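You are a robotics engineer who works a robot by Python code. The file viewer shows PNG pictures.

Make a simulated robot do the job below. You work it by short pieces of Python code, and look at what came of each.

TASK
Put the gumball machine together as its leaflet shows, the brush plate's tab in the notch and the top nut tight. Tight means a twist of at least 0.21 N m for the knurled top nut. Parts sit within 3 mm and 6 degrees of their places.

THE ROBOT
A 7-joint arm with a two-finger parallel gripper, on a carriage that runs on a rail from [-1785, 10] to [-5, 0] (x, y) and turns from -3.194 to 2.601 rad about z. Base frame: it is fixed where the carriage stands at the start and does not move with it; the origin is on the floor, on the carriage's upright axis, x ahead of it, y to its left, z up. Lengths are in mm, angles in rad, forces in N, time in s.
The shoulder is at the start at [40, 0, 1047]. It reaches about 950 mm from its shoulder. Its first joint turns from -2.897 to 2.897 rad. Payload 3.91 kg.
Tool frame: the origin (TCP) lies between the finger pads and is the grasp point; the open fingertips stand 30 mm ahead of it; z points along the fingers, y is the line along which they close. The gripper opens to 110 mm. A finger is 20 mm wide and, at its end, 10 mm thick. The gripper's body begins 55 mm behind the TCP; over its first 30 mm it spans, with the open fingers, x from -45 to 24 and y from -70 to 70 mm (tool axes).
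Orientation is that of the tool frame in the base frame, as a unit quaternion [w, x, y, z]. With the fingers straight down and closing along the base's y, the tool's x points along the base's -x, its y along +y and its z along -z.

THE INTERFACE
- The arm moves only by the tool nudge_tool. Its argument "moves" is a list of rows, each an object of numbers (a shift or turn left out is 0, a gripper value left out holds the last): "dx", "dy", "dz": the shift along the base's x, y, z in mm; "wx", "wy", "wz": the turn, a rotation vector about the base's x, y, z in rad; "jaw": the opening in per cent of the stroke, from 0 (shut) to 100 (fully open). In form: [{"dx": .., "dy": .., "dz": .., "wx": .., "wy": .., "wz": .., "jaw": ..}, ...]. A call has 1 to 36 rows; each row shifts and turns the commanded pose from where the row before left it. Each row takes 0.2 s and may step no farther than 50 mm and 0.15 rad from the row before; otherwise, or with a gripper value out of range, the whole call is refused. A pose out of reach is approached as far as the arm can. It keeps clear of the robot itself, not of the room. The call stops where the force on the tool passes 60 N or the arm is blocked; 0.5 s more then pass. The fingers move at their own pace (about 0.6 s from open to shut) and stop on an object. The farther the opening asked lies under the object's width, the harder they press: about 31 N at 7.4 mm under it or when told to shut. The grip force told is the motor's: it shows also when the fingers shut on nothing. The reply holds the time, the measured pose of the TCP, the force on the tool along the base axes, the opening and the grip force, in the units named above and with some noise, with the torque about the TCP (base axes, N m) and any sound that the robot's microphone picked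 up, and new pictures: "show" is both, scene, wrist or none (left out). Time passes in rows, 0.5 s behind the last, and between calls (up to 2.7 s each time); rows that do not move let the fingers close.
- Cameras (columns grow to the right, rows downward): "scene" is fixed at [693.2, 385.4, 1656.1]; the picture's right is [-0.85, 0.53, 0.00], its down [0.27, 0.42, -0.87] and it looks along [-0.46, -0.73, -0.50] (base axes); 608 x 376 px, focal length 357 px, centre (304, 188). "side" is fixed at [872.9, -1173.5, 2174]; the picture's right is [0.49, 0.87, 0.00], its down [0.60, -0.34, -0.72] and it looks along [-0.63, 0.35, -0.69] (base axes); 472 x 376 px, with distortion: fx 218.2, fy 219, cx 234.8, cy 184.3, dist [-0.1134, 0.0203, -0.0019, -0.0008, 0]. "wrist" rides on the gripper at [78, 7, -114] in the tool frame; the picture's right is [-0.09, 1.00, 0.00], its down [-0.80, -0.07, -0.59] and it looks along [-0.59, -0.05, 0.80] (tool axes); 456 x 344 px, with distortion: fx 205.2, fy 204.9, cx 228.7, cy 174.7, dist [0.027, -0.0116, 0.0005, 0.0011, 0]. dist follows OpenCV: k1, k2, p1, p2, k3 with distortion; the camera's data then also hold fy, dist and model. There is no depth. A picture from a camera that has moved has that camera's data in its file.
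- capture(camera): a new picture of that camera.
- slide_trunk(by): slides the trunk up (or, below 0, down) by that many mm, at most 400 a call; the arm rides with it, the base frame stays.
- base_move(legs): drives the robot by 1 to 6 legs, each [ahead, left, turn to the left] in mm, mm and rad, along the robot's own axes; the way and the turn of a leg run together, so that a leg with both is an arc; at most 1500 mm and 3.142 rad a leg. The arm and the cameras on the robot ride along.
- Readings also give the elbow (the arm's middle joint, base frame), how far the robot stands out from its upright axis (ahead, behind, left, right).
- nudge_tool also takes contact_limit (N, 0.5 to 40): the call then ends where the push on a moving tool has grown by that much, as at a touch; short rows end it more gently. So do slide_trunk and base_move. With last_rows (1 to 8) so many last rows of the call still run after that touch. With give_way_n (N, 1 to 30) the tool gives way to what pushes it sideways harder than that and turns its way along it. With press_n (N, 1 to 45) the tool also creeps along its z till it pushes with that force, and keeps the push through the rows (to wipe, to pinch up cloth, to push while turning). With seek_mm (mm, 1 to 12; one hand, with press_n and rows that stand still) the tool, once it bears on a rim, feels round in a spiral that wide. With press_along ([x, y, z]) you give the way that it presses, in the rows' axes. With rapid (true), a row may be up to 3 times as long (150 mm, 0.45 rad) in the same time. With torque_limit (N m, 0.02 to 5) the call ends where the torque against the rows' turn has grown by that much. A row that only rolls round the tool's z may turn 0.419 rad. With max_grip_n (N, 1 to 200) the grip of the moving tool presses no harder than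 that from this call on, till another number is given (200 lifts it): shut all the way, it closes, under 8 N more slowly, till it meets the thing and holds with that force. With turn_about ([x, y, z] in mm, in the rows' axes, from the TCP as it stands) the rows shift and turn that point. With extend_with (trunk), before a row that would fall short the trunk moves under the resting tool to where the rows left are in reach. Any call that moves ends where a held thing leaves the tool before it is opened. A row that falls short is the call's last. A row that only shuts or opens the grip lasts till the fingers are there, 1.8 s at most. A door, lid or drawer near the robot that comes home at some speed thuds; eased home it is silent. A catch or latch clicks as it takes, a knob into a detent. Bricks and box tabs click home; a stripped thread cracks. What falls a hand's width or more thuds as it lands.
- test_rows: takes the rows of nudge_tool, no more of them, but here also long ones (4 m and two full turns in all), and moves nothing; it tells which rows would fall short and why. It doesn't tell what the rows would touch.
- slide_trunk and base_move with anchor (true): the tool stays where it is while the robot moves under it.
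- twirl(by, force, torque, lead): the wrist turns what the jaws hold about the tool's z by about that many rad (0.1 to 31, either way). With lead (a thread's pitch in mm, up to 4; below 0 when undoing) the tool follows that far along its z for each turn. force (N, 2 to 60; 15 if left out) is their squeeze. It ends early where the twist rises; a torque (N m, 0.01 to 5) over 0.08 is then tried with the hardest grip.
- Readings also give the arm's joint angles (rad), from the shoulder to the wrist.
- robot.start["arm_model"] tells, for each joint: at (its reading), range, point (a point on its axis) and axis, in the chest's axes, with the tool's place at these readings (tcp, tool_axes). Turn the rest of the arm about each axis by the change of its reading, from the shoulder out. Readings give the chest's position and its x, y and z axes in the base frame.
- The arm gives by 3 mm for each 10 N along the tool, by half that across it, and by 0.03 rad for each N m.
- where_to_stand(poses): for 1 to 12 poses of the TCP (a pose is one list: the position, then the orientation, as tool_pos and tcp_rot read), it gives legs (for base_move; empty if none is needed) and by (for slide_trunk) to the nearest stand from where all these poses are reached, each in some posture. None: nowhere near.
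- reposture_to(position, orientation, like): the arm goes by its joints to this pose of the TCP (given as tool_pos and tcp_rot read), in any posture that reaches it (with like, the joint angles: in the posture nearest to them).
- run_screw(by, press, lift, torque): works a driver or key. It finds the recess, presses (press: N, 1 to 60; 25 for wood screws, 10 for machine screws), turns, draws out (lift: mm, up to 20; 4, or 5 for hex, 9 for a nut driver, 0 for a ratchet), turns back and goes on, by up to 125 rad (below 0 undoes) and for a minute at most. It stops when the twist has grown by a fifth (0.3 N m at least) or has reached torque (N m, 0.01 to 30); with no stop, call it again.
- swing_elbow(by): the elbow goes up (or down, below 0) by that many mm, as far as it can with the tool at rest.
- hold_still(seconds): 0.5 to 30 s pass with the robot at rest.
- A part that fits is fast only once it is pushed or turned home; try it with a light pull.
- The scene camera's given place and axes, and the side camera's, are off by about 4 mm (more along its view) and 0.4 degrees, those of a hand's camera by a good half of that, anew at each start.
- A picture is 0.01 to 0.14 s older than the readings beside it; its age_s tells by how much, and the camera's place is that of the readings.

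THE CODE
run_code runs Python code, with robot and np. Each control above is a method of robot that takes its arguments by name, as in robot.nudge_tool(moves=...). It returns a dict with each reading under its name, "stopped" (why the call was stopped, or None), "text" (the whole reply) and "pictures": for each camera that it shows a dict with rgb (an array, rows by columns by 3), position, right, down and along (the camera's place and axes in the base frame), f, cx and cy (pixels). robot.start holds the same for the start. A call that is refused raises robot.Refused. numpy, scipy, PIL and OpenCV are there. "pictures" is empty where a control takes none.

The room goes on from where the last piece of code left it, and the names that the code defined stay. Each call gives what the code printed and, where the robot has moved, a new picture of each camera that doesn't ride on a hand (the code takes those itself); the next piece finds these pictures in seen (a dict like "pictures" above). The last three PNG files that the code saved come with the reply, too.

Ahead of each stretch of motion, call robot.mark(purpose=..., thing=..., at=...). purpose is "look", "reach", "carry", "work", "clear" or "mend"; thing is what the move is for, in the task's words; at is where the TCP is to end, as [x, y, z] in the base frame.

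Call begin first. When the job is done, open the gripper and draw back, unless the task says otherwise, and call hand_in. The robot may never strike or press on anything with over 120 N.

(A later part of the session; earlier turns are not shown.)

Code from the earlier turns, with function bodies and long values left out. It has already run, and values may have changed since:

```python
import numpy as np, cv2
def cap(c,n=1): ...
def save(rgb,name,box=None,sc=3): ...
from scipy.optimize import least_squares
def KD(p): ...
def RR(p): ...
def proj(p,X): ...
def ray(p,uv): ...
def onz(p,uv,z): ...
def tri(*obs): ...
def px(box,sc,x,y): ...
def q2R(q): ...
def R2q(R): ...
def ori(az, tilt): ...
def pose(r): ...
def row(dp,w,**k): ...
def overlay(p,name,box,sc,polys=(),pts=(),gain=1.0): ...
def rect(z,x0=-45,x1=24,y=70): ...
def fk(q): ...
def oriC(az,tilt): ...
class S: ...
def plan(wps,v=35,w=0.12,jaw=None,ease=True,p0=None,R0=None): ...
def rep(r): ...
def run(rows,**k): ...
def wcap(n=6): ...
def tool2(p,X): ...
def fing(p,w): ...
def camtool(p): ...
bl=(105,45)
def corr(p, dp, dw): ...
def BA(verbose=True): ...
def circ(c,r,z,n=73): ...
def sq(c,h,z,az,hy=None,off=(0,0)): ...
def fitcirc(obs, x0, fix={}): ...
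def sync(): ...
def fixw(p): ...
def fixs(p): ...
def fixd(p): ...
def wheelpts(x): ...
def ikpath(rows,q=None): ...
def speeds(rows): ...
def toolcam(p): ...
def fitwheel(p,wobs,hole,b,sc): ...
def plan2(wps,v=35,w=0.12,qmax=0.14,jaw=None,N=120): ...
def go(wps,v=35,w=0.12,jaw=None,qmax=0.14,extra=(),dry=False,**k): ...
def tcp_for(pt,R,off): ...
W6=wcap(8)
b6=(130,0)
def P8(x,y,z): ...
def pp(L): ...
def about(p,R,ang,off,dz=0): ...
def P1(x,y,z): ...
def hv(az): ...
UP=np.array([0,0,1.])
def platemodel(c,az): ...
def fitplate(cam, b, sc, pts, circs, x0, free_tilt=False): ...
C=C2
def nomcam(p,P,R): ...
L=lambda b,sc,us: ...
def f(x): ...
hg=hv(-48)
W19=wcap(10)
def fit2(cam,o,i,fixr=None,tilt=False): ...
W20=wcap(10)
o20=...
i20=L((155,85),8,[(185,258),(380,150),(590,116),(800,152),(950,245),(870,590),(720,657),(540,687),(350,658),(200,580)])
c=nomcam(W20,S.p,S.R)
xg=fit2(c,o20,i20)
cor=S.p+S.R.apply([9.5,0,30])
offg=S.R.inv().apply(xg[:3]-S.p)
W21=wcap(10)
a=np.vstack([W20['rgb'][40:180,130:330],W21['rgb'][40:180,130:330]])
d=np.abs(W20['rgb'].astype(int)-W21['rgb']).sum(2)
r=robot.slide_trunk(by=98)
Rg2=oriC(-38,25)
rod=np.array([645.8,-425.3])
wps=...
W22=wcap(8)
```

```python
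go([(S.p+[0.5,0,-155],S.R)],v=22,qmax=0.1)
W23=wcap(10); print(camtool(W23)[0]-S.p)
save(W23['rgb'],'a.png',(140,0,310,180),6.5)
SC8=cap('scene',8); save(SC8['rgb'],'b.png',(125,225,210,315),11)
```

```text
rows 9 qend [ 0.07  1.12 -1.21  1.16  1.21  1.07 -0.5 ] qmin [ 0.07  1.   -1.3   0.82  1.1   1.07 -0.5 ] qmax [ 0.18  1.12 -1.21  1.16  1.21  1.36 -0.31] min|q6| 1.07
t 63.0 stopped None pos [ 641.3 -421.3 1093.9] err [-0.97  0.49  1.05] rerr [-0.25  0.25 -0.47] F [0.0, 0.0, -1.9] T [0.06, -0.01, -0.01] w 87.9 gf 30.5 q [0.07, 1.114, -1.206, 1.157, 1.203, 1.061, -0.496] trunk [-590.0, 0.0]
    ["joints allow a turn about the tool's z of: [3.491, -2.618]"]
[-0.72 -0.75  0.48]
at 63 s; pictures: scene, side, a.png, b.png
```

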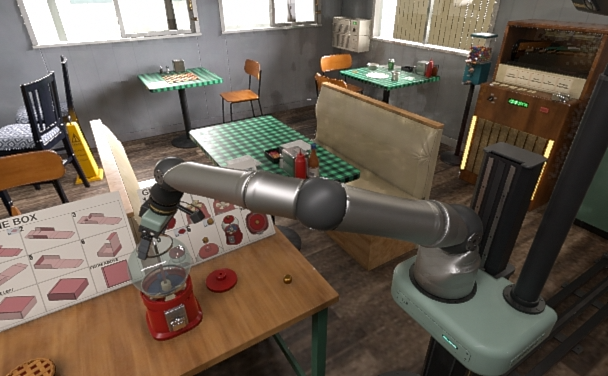

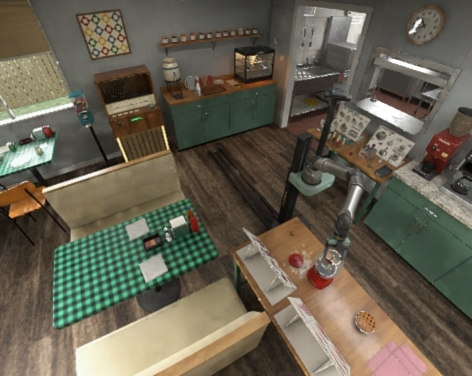

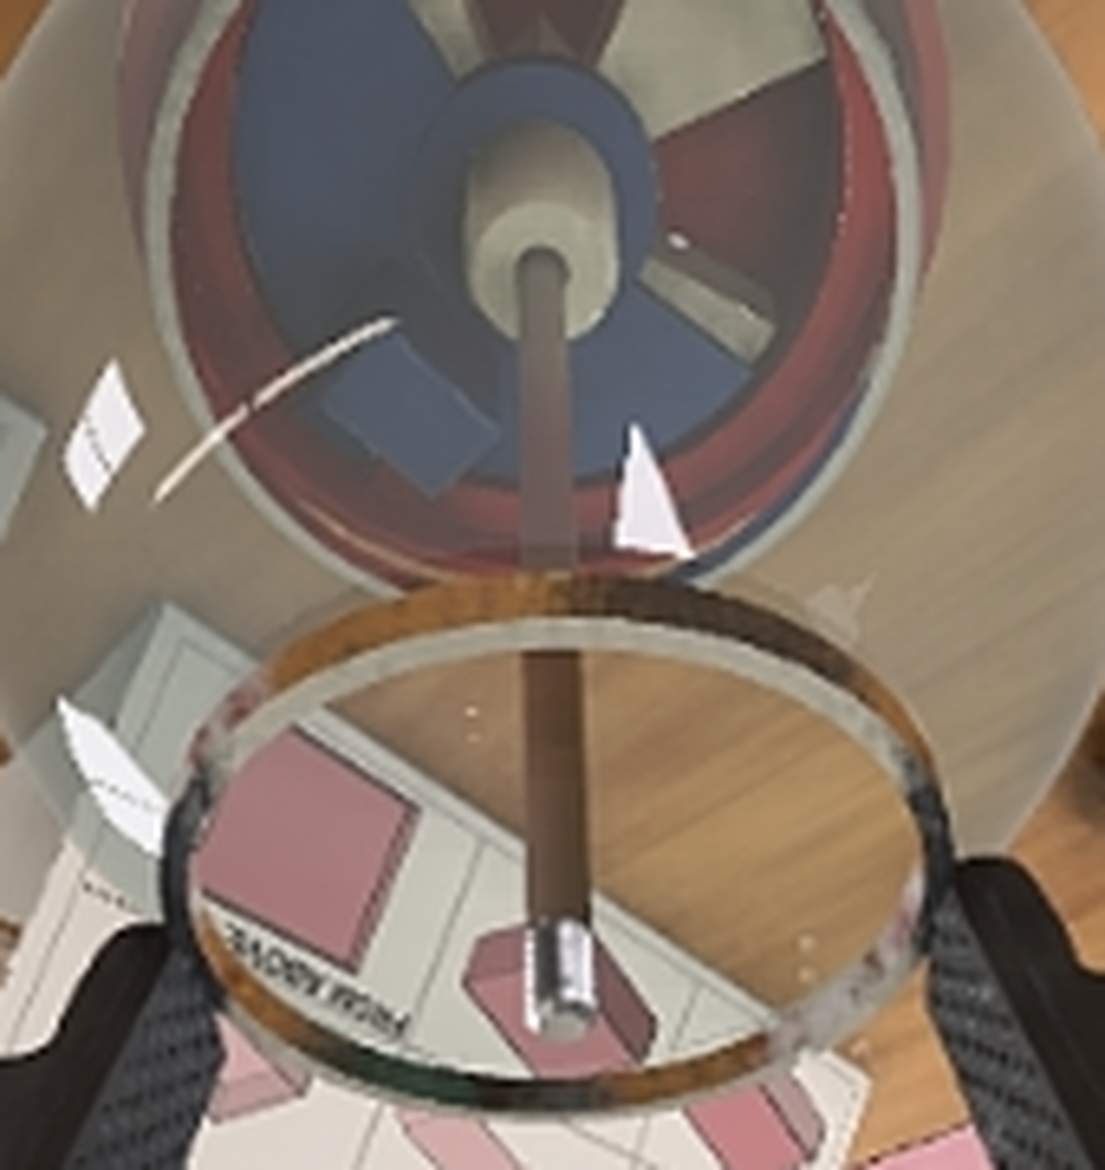

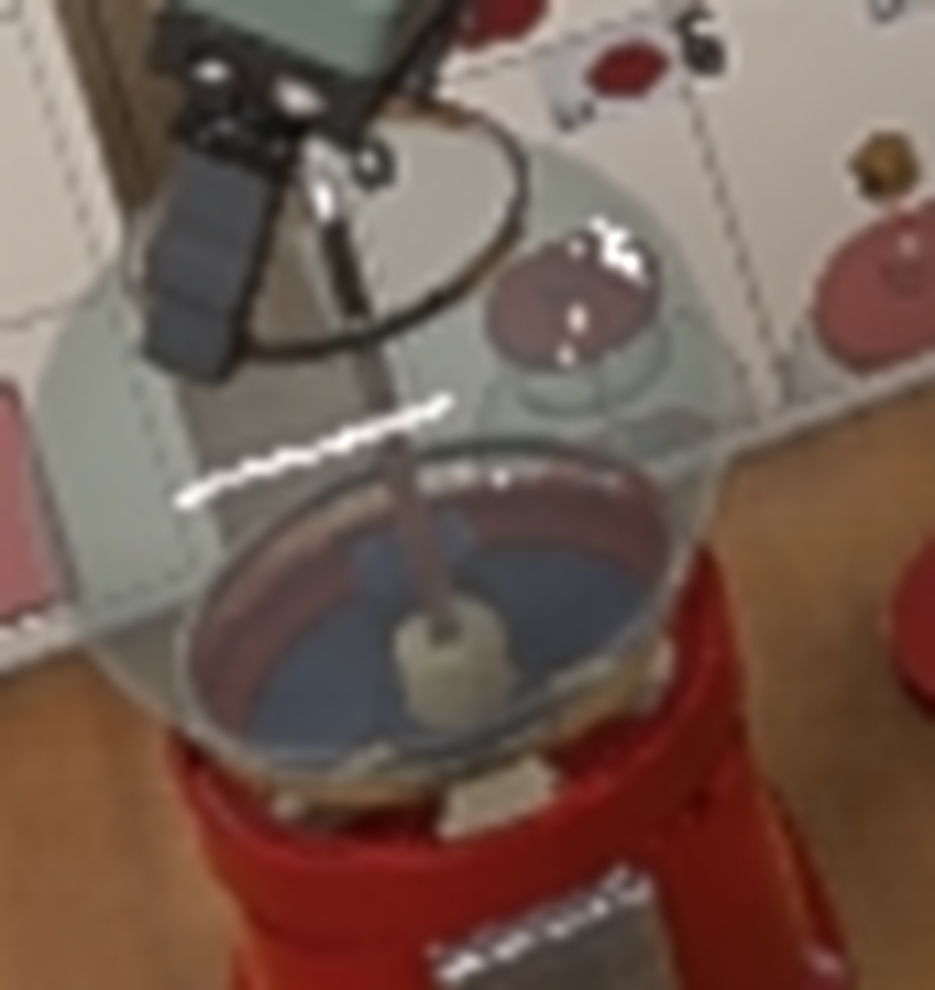

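```python
b23=(140,0);cn=nomcam(W23,S.p,S.R);gt=S.p+S.R.apply(offg);print('collar top',gt)
ringp=L(b23,6.5,[(157,200),(178,350),(255,505),(350,592),(722,580),(830,470),(898,310),(906,190),(870,60),(205,40)])
print('ring',fitcirc([(cn,ringp)],[646,-425,gt[2]-123,58.75]),fitcirc([(cn,ringp)],[646,-425,gt[2]-123,58.75],{3:58.75}))
for z in (935.5,936.5,937.5): print('hub',onz(cn,px(b23,6.5,543,272),z))
for z in (1079,1080,1081): print('tip',onz(cn,px(b23,6.5,566,1022),z))
ledge=L(b23,6.5,[(236,150),(250,40),(250,270),(330,410),(590,480),(700,440),(800,320),(845,200),(835,60)])
print('ledge',fitcirc([(cn,ledge)],[646,-425,918,52.3],{3:52.3}))
overlay(fixs(SC8),'b.png',(125,225,210,315),11,[circ(rod,60,gt[2]-127),circ(rod,68.5,924.3),circ(rod,45,gt[2]),np.array([[*rod,936],[*rod,1080]])])
```

```text
collar top [ 646.3 -425.3 1067. ]
ring (array([ 622.41, -404.01, 1002.57,   43.48]), np.float64(0.660381991180375)) (array([ 647.04, -426.13,  946.03,   58.75]), np.float64(0.6602588569729085))
hub [ 645.31 -422.48  935.5 ]
hub [ 644.91 -422.12  936.5 ]
hub [ 644.5  -421.76  937.5 ]
tip [ 647.29 -425.67 1079.  ]
tip [ 646.17 -424.67 1080.  ]
tip [ 645.04 -423.67 1081.  ]
ledge (array([ 649.03, -425.77,  910.01,   52.3 ]), np.float64(0.6541942334514582))
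at 63 s; pictures: b.png
```

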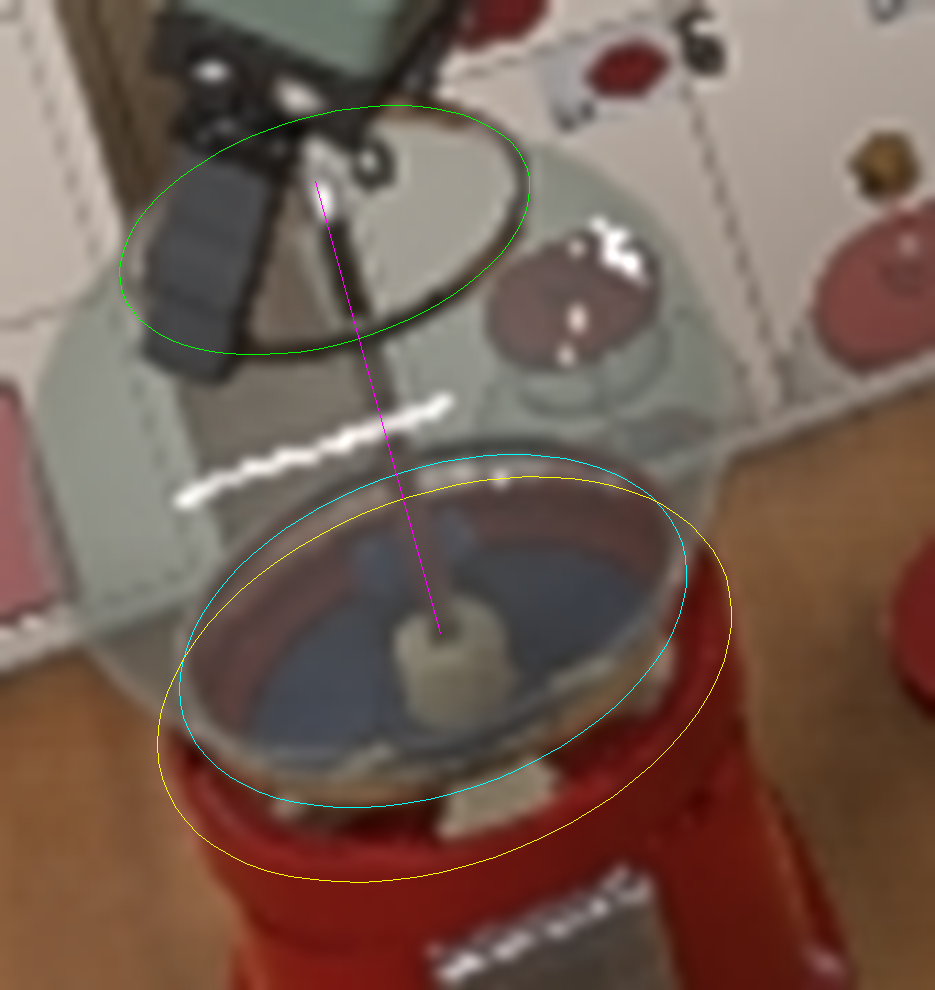

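```python
a=S.p+[-1.7,2.9,-8]; go([(a,S.R),(a+[0,0,-17],S.R)],v=3.5,contact_limit=4)
W24=wcap(10); tp,tR=camtool(W24); print(tp-S.p,tp+tR.apply(offg))
save(W24['rgb'],'a.png',(140,0,310,200),5.5)
SC9=cap('scene',8); save(SC9['rgb'],'b.png',(125,225,210,315),11)
```

```text
rows 9 qend [ 0.06  1.13 -1.19  1.2   1.23  1.02 -0.53] qmin [ 0.06  1.11 -1.21  1.16  1.2   1.02 -0.53] qmax [ 0.07  1.13 -1.19  1.2   1.23  1.06 -0.5 ] min|q6| 1.02
t 65.5 stopped stopped in row 9: the force on the tool changed by as much as was asked; the commanded pose now lies on the row's line, as far along as the tool got pos [ 639.1 -419.2 1070.9] err [0. 0. 0.] rerr [0. 0. 0.] F [-0.2, 0.2, -0.4] T [-0.01, 0.02, -0.01] w 87.9 gf 31.2 q [0.058, 1.134, -1.194, 1.194, 1.234, 1.028, -0.524] trunk [-589.0, 1.0]
    ["joints allow a turn about the tool's z of: [3.491, -3.491]", "stopped in row 9: the force on the tool changed by as much as was asked; the commanded pose now lies on the row's line, as far along as the tool got"]
[-0.   -0.32 -0.09] [ 643.07 -423.16 1044.97]
at 66 s; pictures: scene, side, a.png, b.png
```

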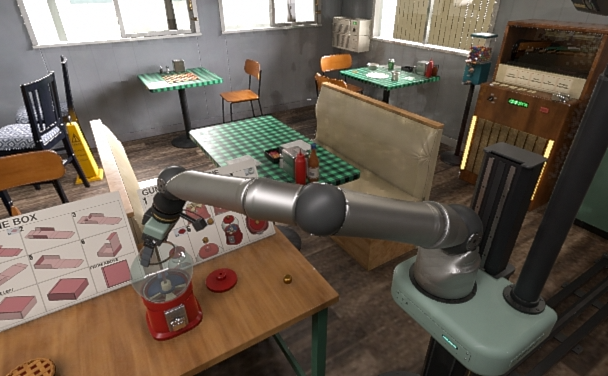

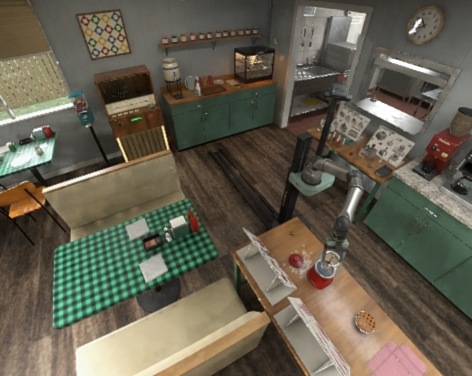

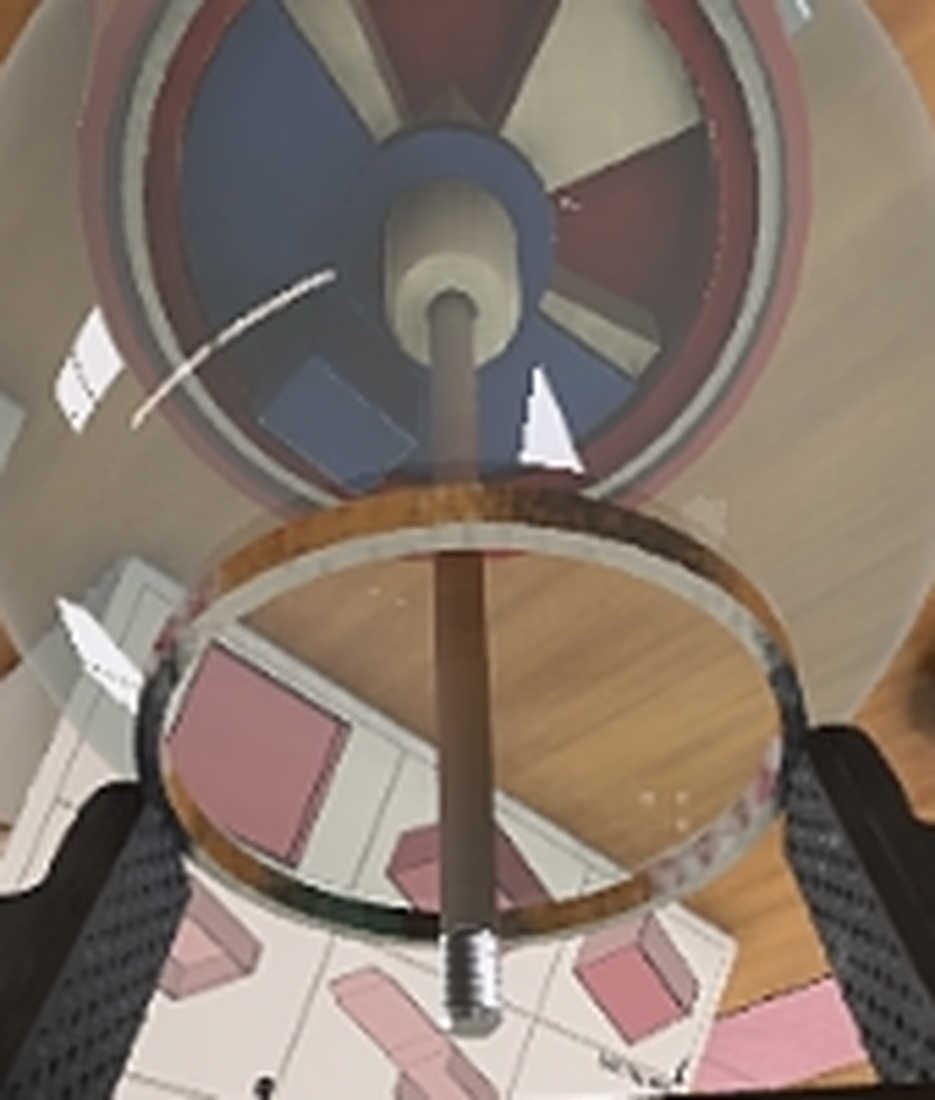

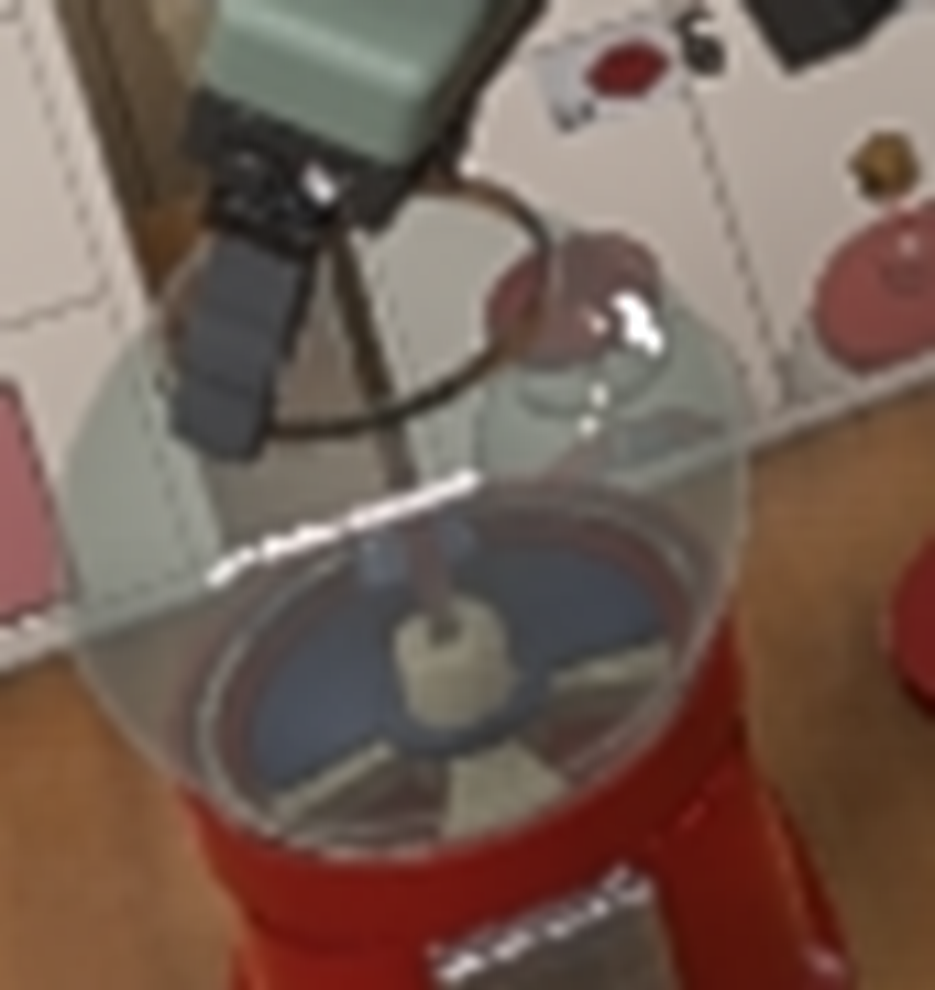

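```python
save(W19['rgb'],'a.png',(280,78,362,146),13)
c2=C['W2'];c19=fixw(W19)
top=L(bl,11,[(108,385),(150,272),(260,208),(400,197),(600,245),(770,370),(855,520),(830,640),(720,715),(560,728),(380,690),(200,565)])
print('disc top edge',fitcirc([(c2,top)],[476.5,-484.6,812,50],{0:476.5}))
bot=L(bl,11,[(125,265),(200,170),(380,130),(550,160),(720,255),(830,390)])
print('disc bottom edge',fitcirc([(c2,bot)],[476.5,-484.6,803,50],{0:476.5,1:-484.6}))
kt=L(bl,11,[(363,590),(400,535),(480,528),(570,570),(605,640),(585,680),(380,630)])
print('knob top',fitcirc([(c2,kt)],[476.5,-484.6,832,14],{0:476.5,1:-484.6}))
kb=L(bl,11,[(372,505),(400,470),(470,458),(560,490),(605,545)])
print('knob base',fitcirc([(c2,kb)],[476.5,-484.6,820,14],{0:476.5,1:-484.6}))
h=L(bl,11,[(449,612),(480,594),(521,622),(492,642)])
print('hole',fitcirc([(c2,h)],[476.5,-484.6,832,4],{2:832.3}))
lc=[476.5,-484.6];nc=[293.5,-369.9]
overlay(C['W11'],'b.png',(188,116,222,146),30,[circ(nc,13,802),circ(nc,13,816),circ(nc,11,819)])
overlay(C['W1'],'c.png',(228,70,256,98),32,[circ(nc,13,802),circ(nc,13,816),circ(nc,11,819)])
```

```text
disc top edge (array([ 476.5 , -484.28,  811.27,   50.18]), np.float64(0.2918731473551456))
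disc bottom edge (array([ 476.5 , -484.6 ,  800.21,   50.48]), np.float64(0.30678158386145005))
knob top (array([ 476.5 , -484.6 ,  831.32,   16.32]), np.float64(0.20836947657823718))
knob base (array([ 476.5 , -484.6 ,  819.06,   16.13]), np.float64(0.1969799930955112))
hole (array([ 476.35, -484.62,  832.3 ,    4.79]), np.float64(0.020978165711312752))
at 66 s; pictures: a.png, b.png, c.png
```

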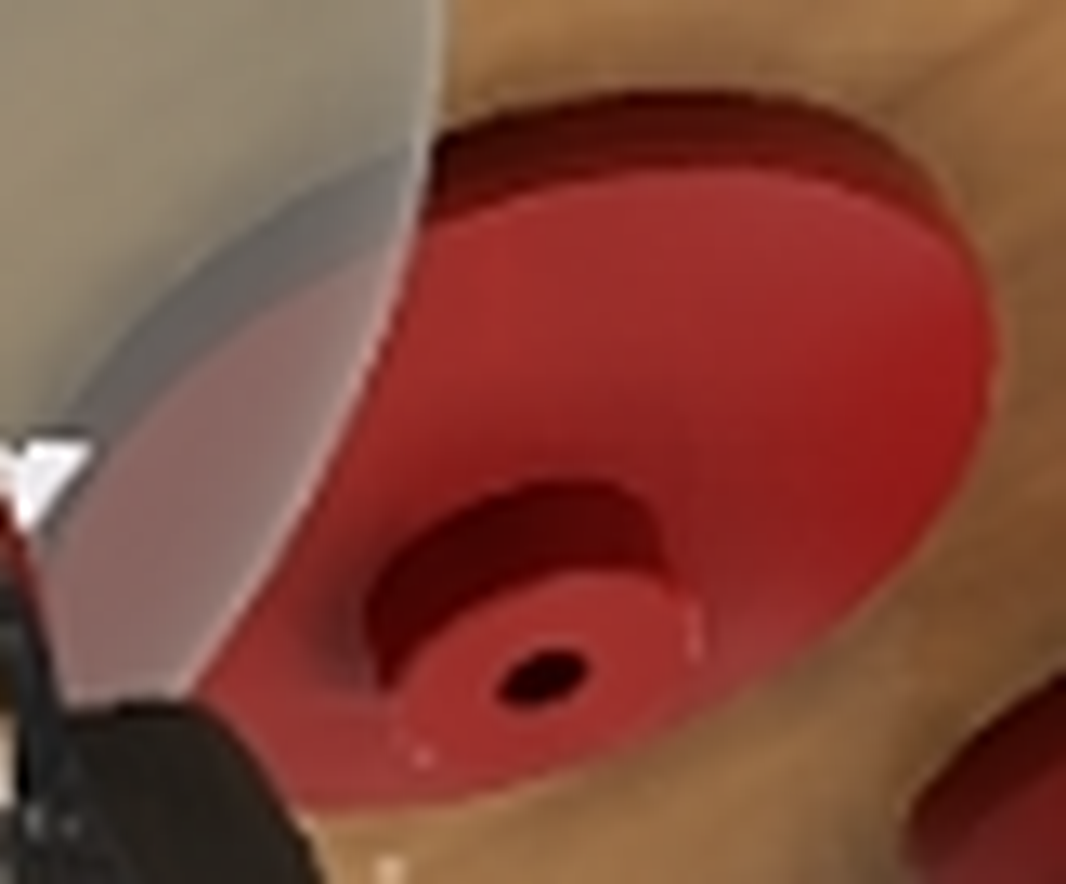

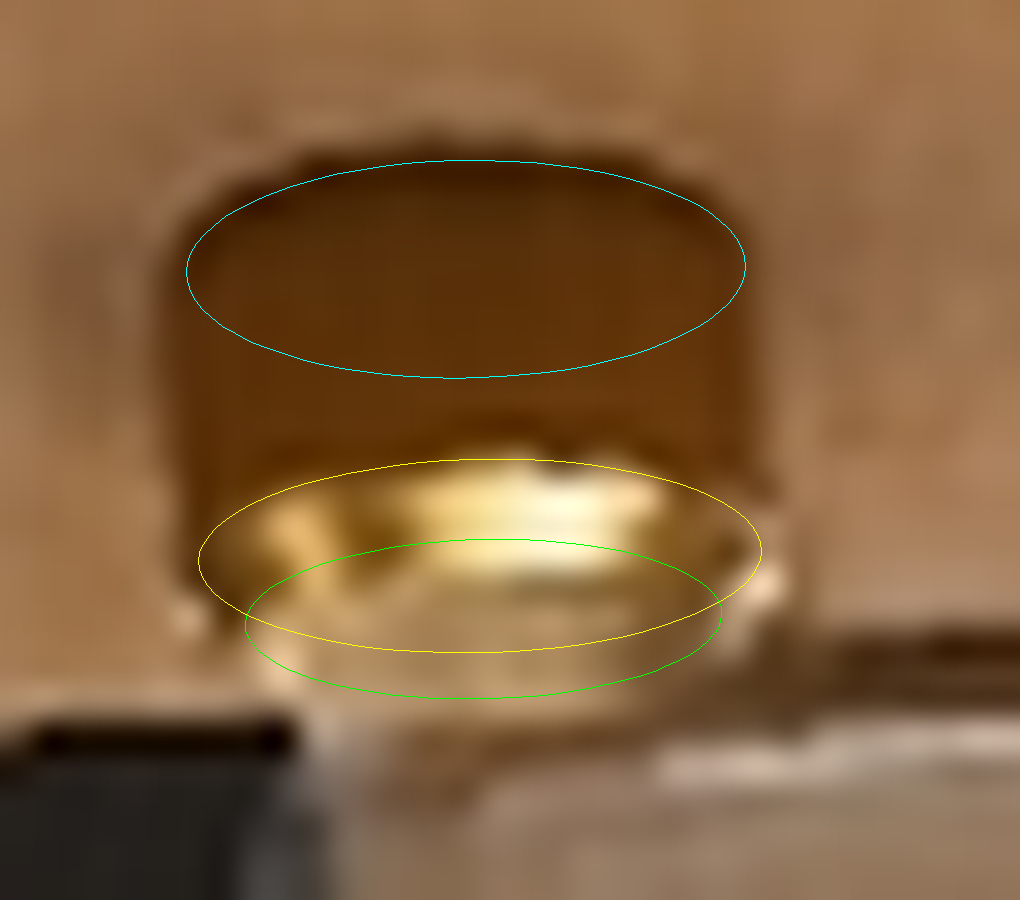

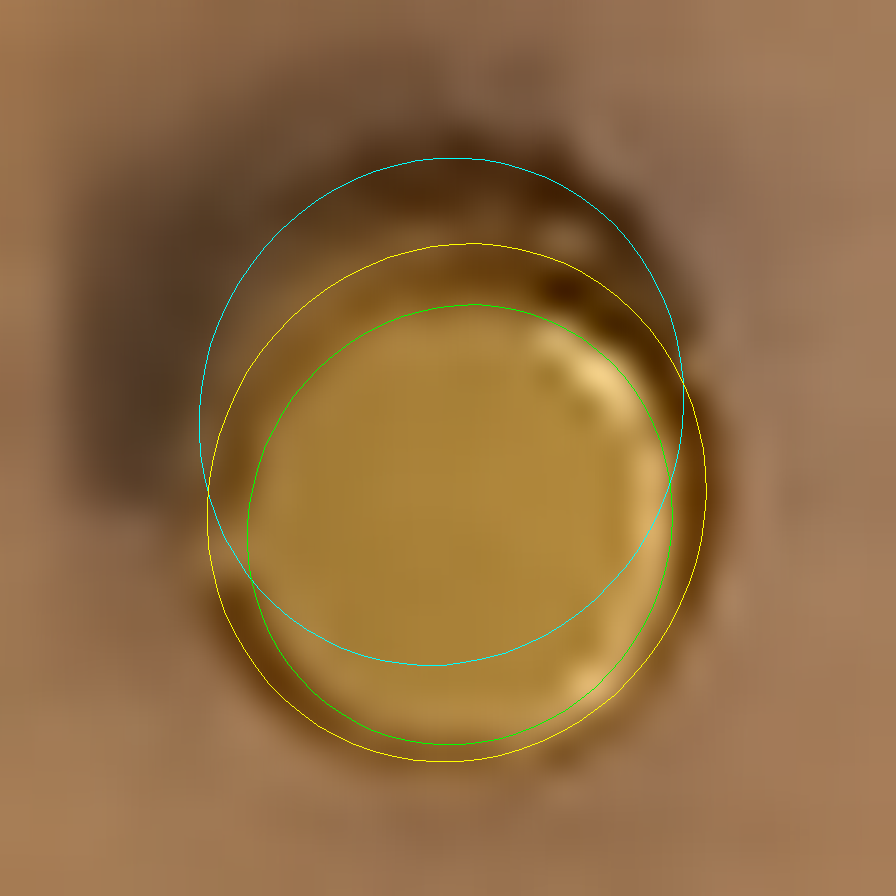

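```python
print('tip in W24',[onz(nomcam(W24,S.p,S.R),px((140,0),5.5,473,1020),z) for z in (1079,1080,1081)])
S.p=0.5*camtool(W24)[0]+0.5*W24['tp']; S.R=camtool(W24)[1]
zt=S.R.apply([0,0,1])
robot.mark(purpose='clear',thing='globe',at=(S.p-45*zt).tolist())
run([dict(jaw=100)]+plan2([(S.p-45*zt,S.R)],18)[0])
W25=wcap(8); save(W25['rgb'],'b.png',(140,0,310,200),5)
Rl=oriC(-42,25);hl=hv(-42)
Tl=np.array([*lc,820.7])-4*hl-Rl.apply([9.5,0,30]);print(Tl)
robot.mark(purpose='reach',thing='lid',at=Tl.tolist())
rows,Q=plan2([(np.array([520,-425,1095.]),oriC(-40,25)),(np.array([468,-470,970.]),Rl),(Tl+[0,0,28],Rl)],32,0.11,0.14)
rows[3]['jaw']=52
print(robot.test_rows(moves=rows)['text'],Q[-1]); run(rows)
W26=wcap(10); print(camtool(W26)[0]-S.p)
def lidmodel(c,z): return [circ(c,16.2,z),circ(c,16.2,z-12.3),circ(c,4.8,z),circ(c,50.3,z-20.1),circ(c,50.3,z-31)]
overlay(fixw(W26),'a.png',(140,20,310,180),6,lidmodel(lc,831.4))
```

```text
tip in W24 [array([ 645.02, -426.07, 1079.  ]), array([ 643.51, -424.65, 1080.  ]), array([ 642.  , -423.22, 1081.  ])]
t 67.2 stopped None pos [ 622.5 -407.7 1112.6] err [-1.77 -0.33  0.98] rerr [ 0.08 -0.1   0.16] F [-0.4, 0.3, -0.3] T [-0.03, 0.03, -0.01] w 110.0 gf 0.0 q [0.012, 1.051, -1.225, 1.255, 1.182, 1.058, -0.531] trunk [-589.0, 1.0]
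    ["joints allow a turn about the tool's z of: [3.491, -3.491]"]
[ 470.5 -479.2  851.9]
every row is in reach [ 0.25  1.19 -0.93  1.63  1.66  0.73 -1.22]
t 70.0 stopped None pos [ 470.2 -479.4  879.4] err [-0.3 -0.2 -0.5] rerr [ 0.05 -0.09  0.51] F [0.0, 0.0, -0.3] T [-0.01, 0.03, 0.0] w 57.7 gf 0.0 q [0.246, 1.201, -0.93, 1.627, 1.667, 0.738, -1.234] trunk [-589.0, 1.0]
    ["joints allow a turn about the tool's z of: [4.189, -1.745]"]
[ 1.14 -0.15 -0.43]
at 70 s; pictures: scene, side, b.png, a.png
```

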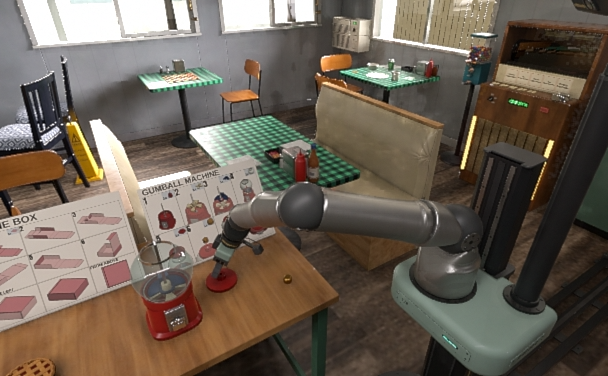

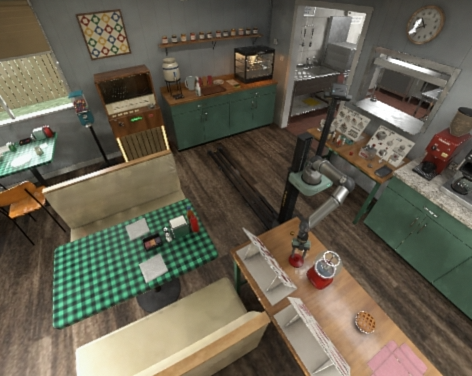

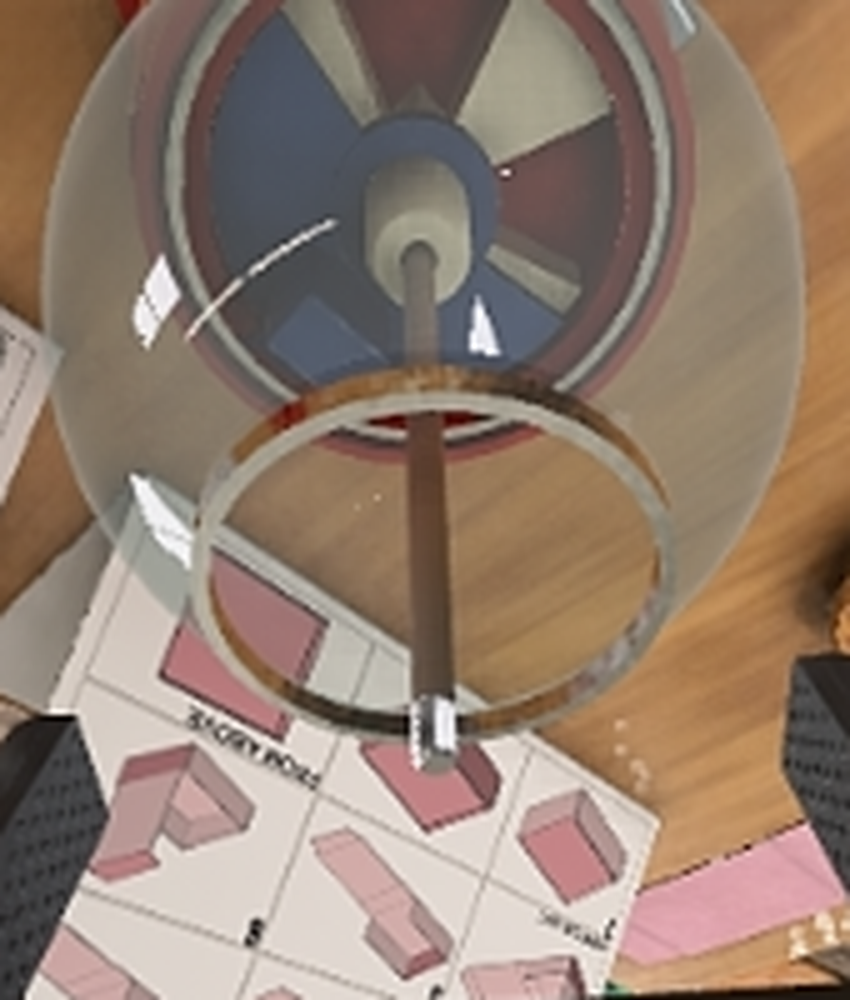

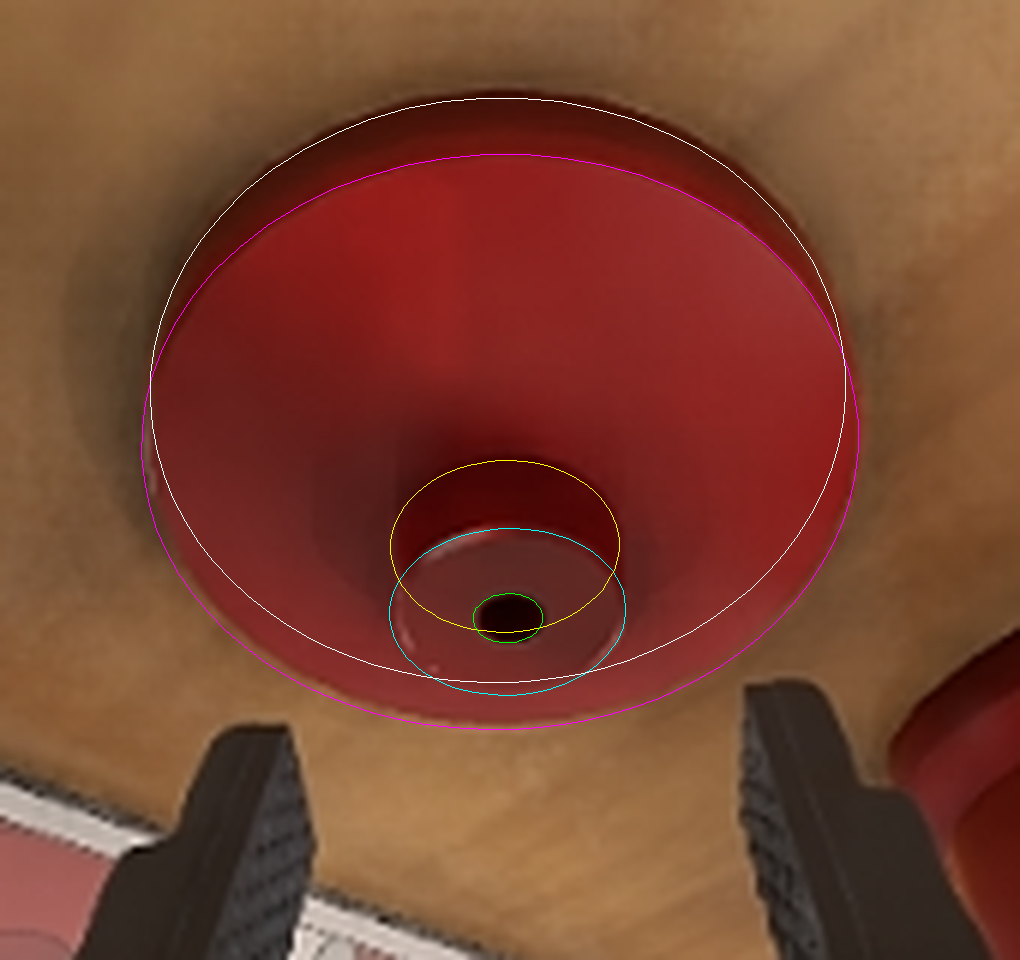

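```python
rows=plan2([(S.p+[-0.8,0.3,-27.8],Rl)],10,jaw=40)[0]+[dict(dz=0),dict(jaw=0)]
run(rows,max_grip_n=7)
run([dict(jaw=0)],max_grip_n=200)
W27=wcap(10); print(camtool(W27)[0]-S.p)
save(np.clip((W27['rgb']/255.)**0.7*255,0,255).astype(np.uint8),'a.png',(150,55,305,185),7)
```

```text
t 72.5 stopped None pos [ 468.8 -479.2  851.7] err [-0.9 -0.3 -0.4] rerr [ 0.06 -0.12  0.37] F [-0.6, 0.3, 0.2] T [0.01, 0.0, 0.01] w 31.3 gf 9.4 q [0.267, 1.241, -0.89, 1.611, 1.719, 0.712, -1.276] trunk [-589.0, 1.0]
    ['mean force: [0.03, -0.03, 0.01]', "joints allow a turn about the tool's z of: [4.189, -2.094]"]
t 72.8 stopped None pos [ 468.8 -479.2  851.7] err [-0.9 -0.3 -0.4] rerr [ 0.06 -0.12  0.37] F [-0.3, -0.6, 0.2] T [0.04, 0.02, 0.03] w 31.3 gf 30.7 q [0.267, 1.241, -0.89, 1.611, 1.719, 0.712, -1.276] trunk [-589.0, 1.0]
    ['mean force: [-0.56, -0.28, 0.17]', "joints allow a turn about the tool's z of: [4.189, -2.094]"]
[-0.67 -1.49  0.72]
at 73 s; pictures: scene, side, a.png
```

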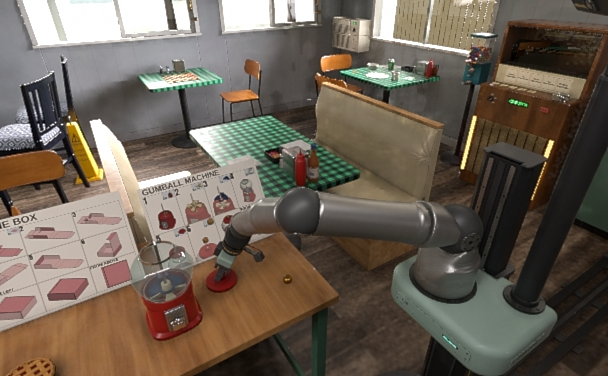

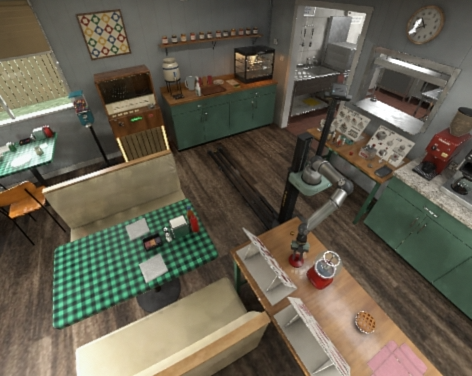

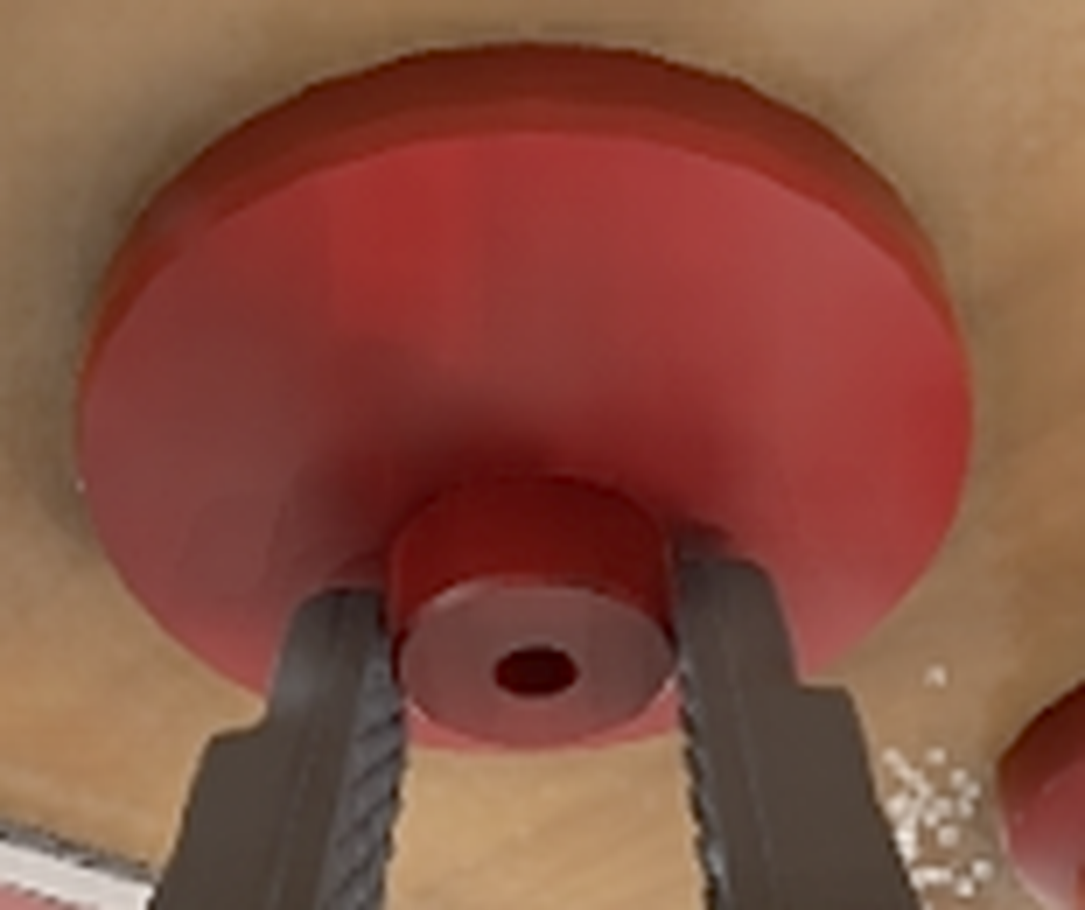

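```python
b27=(150,55);cn=nomcam(W27,S.p,S.R)
top=L(b27,7,[(80,420),(110,325),(200,235),(330,168),(520,131),(700,153),(850,222),(940,320),(974,430),(935,555),(815,668),(560,751),(440,745),(260,692),(150,615),(88,500)])
kt=L(b27,7,[(398,665),(430,612),(530,583),(630,603),(677,655),(640,718),(540,748),(440,725)])
hl_=L(b27,7,[(493,673),(535,645),(579,668),(537,697)])
def f(x):
    r=[]
    for us,rad,dz in ((top,50.3,x[3]),(kt,x[4],0),(hl_,x[5],0)):
        c=proj(cn,circ(x[:2],rad,x[2]-dz,2881));r+=[np.min(np.linalg.norm(c-u,axis=1)) for u in us]
    return np.array(r)
s=least_squares(f,[476.5,-484.6,831,20,16,4.8],diff_step=1e-5);print(s.x,np.sqrt(np.mean(s.fun**2)))
offl=S.R.inv().apply(s.x[:3]-S.p);print(offl)
tips=[(fixw(W22),px((110,0),5,563,198)),(fixw(W23),px(b23,6.5,566,1022)),(fixw(W24),px((140,0),5.5,473,1020)),(fixw(W25),px((140,0),5,434,757)),(fixw(W6),px(b6,5,441,464))]
print(tri(*tips)); print(tri(*tips[:4])); print([onz(c,u,1080.5) for c,u in tips])
```

```text
[ 476.2  -485.29  830.6    21.35   15.39    4.8 ] 0.2966365548824467
[ 0.84 -0.4  23.34]
(array([ 643.73, -424.61, 1081.21]), [array([-0.2,  0.3]), array([-0.6, -0.5]), array([0.6, 1.6]), array([ 0.6, -0.6]), array([-0.5, -0.6])])
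(array([ 643.86, -424.85, 1080.86]), [array([-0.3,  0.3]), array([-0.7, -0.7]), array([0.5, 1.3]), array([ 0.5, -0.8])])
[array([ 643.95, -424.54, 1080.5 ]), array([ 645.32, -425.51, 1080.5 ]), array([ 642.62, -424.13, 1080.5 ]), array([ 644.74, -426.3 , 1080.5 ]), array([ 645.6 , -425.57, 1080.5 ])]
at 73 s; pictures: none, as the robot has not moved
```

```python
rod=np.array([644.3,-425.1]);Rl2=oriC(-38,25)
robot.mark(purpose='carry',thing='lid',at=tcp_for([*rod,1071],Rl2,offl).tolist())
wps=[(tcp_for([476,-480,930],Rl,offl),Rl),(tcp_for([492,-468,1070],Rl,offl),Rl),(tcp_for([560,-450,1122],oriC(-40,25),offl),oriC(-40,25)),(tcp_for([*rod,1122],Rl2,offl),Rl2)]
go(wps,v=30,qmax=0.12)
W28=wcap(10); tp,tR=camtool(W28); print(tp-S.p,tp+tR.apply(offl))
save(W28['rgb'],'a.png',(140,0,310,190),6)
```

```text
rows 16 qend [ 0.08  1.05 -1.23  1.11  1.16  1.14 -0.48] qmin [ 0.05  0.92 -1.26  1.11  1.16  0.71 -1.28] qmax [ 0.27  1.24 -0.89  1.67  1.72  1.14 -0.48] min|q6| 0.71
t 76.5 stopped None pos [ 637.8 -418.7 1144.9] err [0.42 0.48 1.39] rerr [0.2  0.15 0.14] F [0.8, -0.6, -1.3] T [-0.04, -0.02, -0.01] w 31.1 gf 29.4 q [0.079, 1.058, -1.243, 1.098, 1.159, 1.15, -0.463] trunk [-589.0, 1.0]
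    ["joints allow a turn about the tool's z of: [3.491, -3.316]"]
[-0.05 -0.22  1.49] [ 644.23 -425.29 1123.48]
at 76 s; pictures: scene, side, a.png
```

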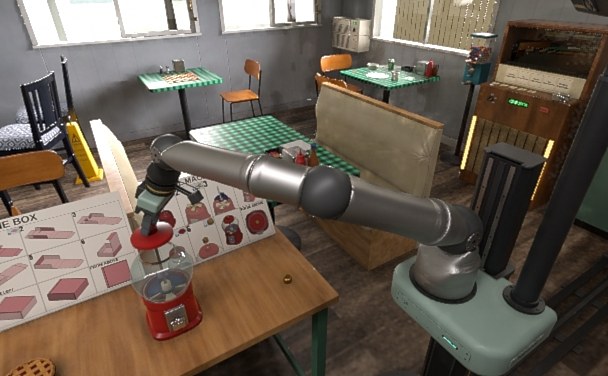

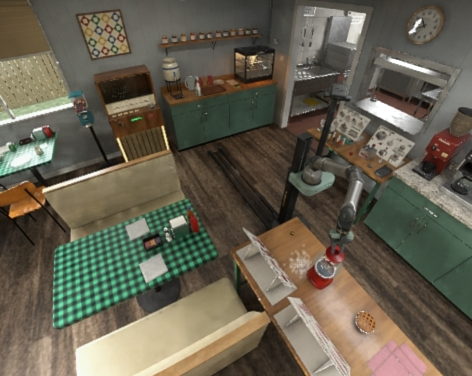

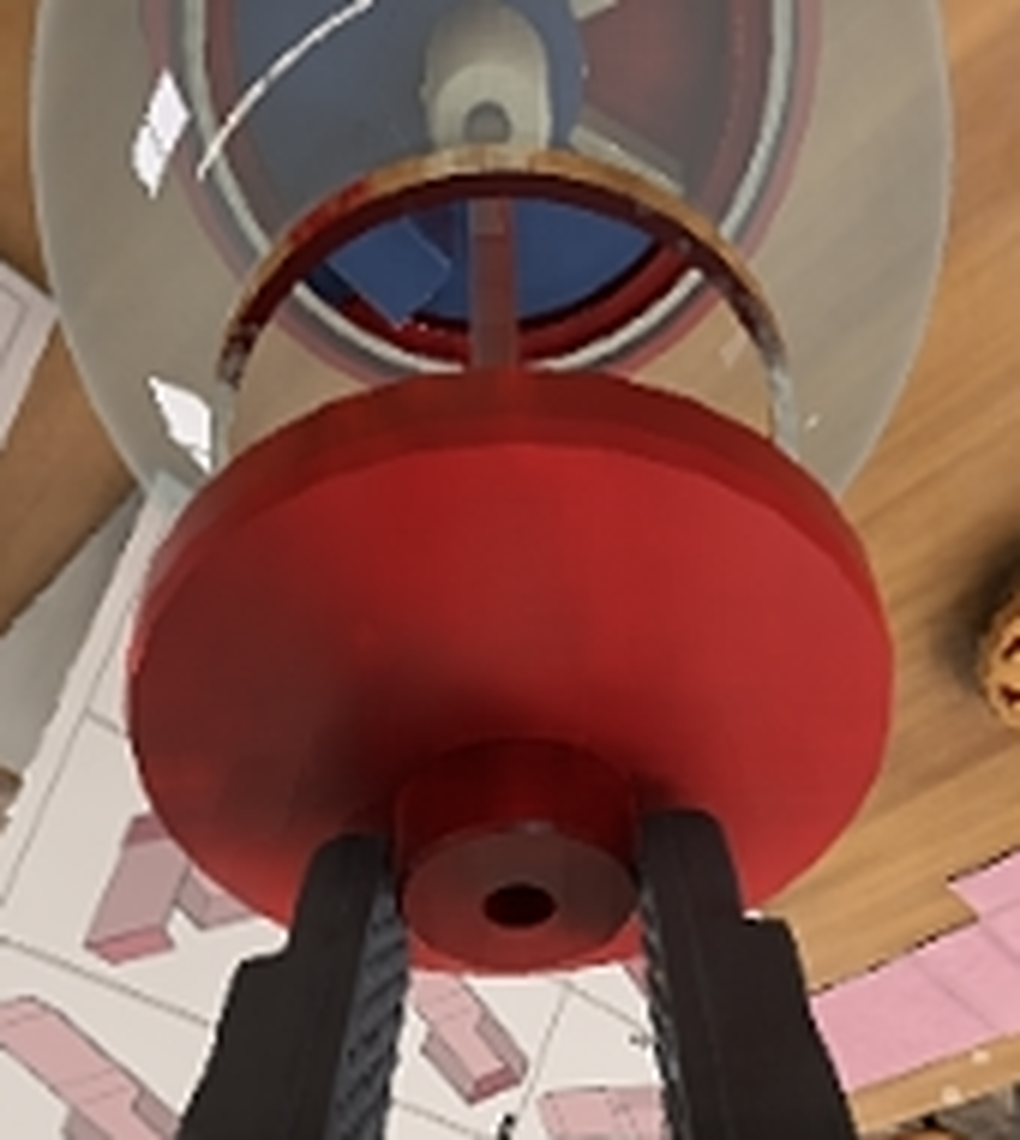

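```python
b28=(140,0);c=fixw(W28);tp,tR=camtool(W28);lt=tp+tR.apply(offl)
print('hole px',proj(c,lt),px(b28,6,521,905))
col=L(b28,6,[(232,420),(250,350),(310,275),(400,215),(495,196),(600,210),(700,268),(760,350),(772,420)])
print('collar inner',fitcirc([(c,col)],[644,-425,1045,41.7],{3:41.7}),fitcirc([(c,col)],[644,-425,1045,41.7],{2:1045.5}))
print('hub',onz(c,px(b28,6,487,122),936.5))
for u in ((494,360),(491,220)):
    d=ray(c,px(b28,6,*u));n=np.cross(d,UP);n/=np.linalg.norm(n);print('lateral',(lt-c['position'])@n,n)
# same measure in W25, where the tip was seen too
c=fixw(W25);print('W25 hub',onz(c,px((140,0),5,419,259),936.5),'tip',onz(c,px((140,0),5,434,757),1080.7))
col=L((140,0),5,[(210,590),(235,500),(320,432),(430,408),(540,428),(620,485),(662,560)])
print('W25 collar',fitcirc([(c,col)],[644,-425,1045,41.7],{2:1045.5}))
```

```text
hole px [[226.5  150.97]] [226.83 150.83]
collar inner (array([ 642.29, -422.85, 1046.25,   41.7 ]), np.float64(0.344877344603581)) (array([ 642.66, -423.19, 1045.5 ,   41.83]), np.float64(0.34594670913379066))
hub [ 641.65 -423.51  936.5 ]
lateral -0.6869044828012025 [-0.67 -0.74  0.  ]
lateral -0.3141054726773871 [-0.67 -0.74  0.  ]
W25 hub [ 643.85 -424.51  936.5 ] tip [ 644.53 -426.11 1080.7 ]
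W25 collar (array([ 644.86, -424.93, 1045.5 ,   42.27]), np.float64(0.5339612436514561))
at 76 s; pictures: none, as the robot has not moved
```

```python
a=S.p+[-1.6,0.7,-12]; go([(a,S.R),(a+[0,0,-44],S.R)],v=4.5,contact_limit=3.5)
W29=wcap(10); tp,tR=camtool(W29); print(tp-S.p,tp+tR.apply(offl))
save(np.clip((W29['rgb']/255.)**0.8*255,0,255).astype(np.uint8),'a.png',(140,20,310,190),6)
```

```text
rows 14 qend [ 0.06  1.1  -1.2   1.19  1.21  1.05 -0.53] qmin [ 0.06  1.06 -1.24  1.1   1.16  1.05 -0.53] qmax [ 0.08  1.1  -1.2   1.19  1.21  1.15 -0.46] min|q6| 1.05
t 78.4 stopped stopped in row 7: the force on the tool changed by as much as was asked; the commanded pose now lies on the row's line, as far along as the tool got pos [ 634.7 -418.4 1123.7] err [0. 0. 0.] rerr [0. 0. 0.] F [1.4, 0.6, -1.2] T [0.01, 0.05, -0.03] w 30.9 gf 28.9 q [0.066, 1.063, -1.218, 1.15, 1.168, 1.105, -0.494] trunk [-588.0, 2.0]
    ["joints allow a turn about the tool's z of: [3.491, -3.491]", "stopped in row 7: the force on the tool changed by as much as was asked; the commanded pose now lies on the row's line, as far along as the tool got"]
[ 0.3  -0.03  1.23] [ 641.93 -424.33 1103.42]
at 78 s; pictures: scene, side, a.png
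```

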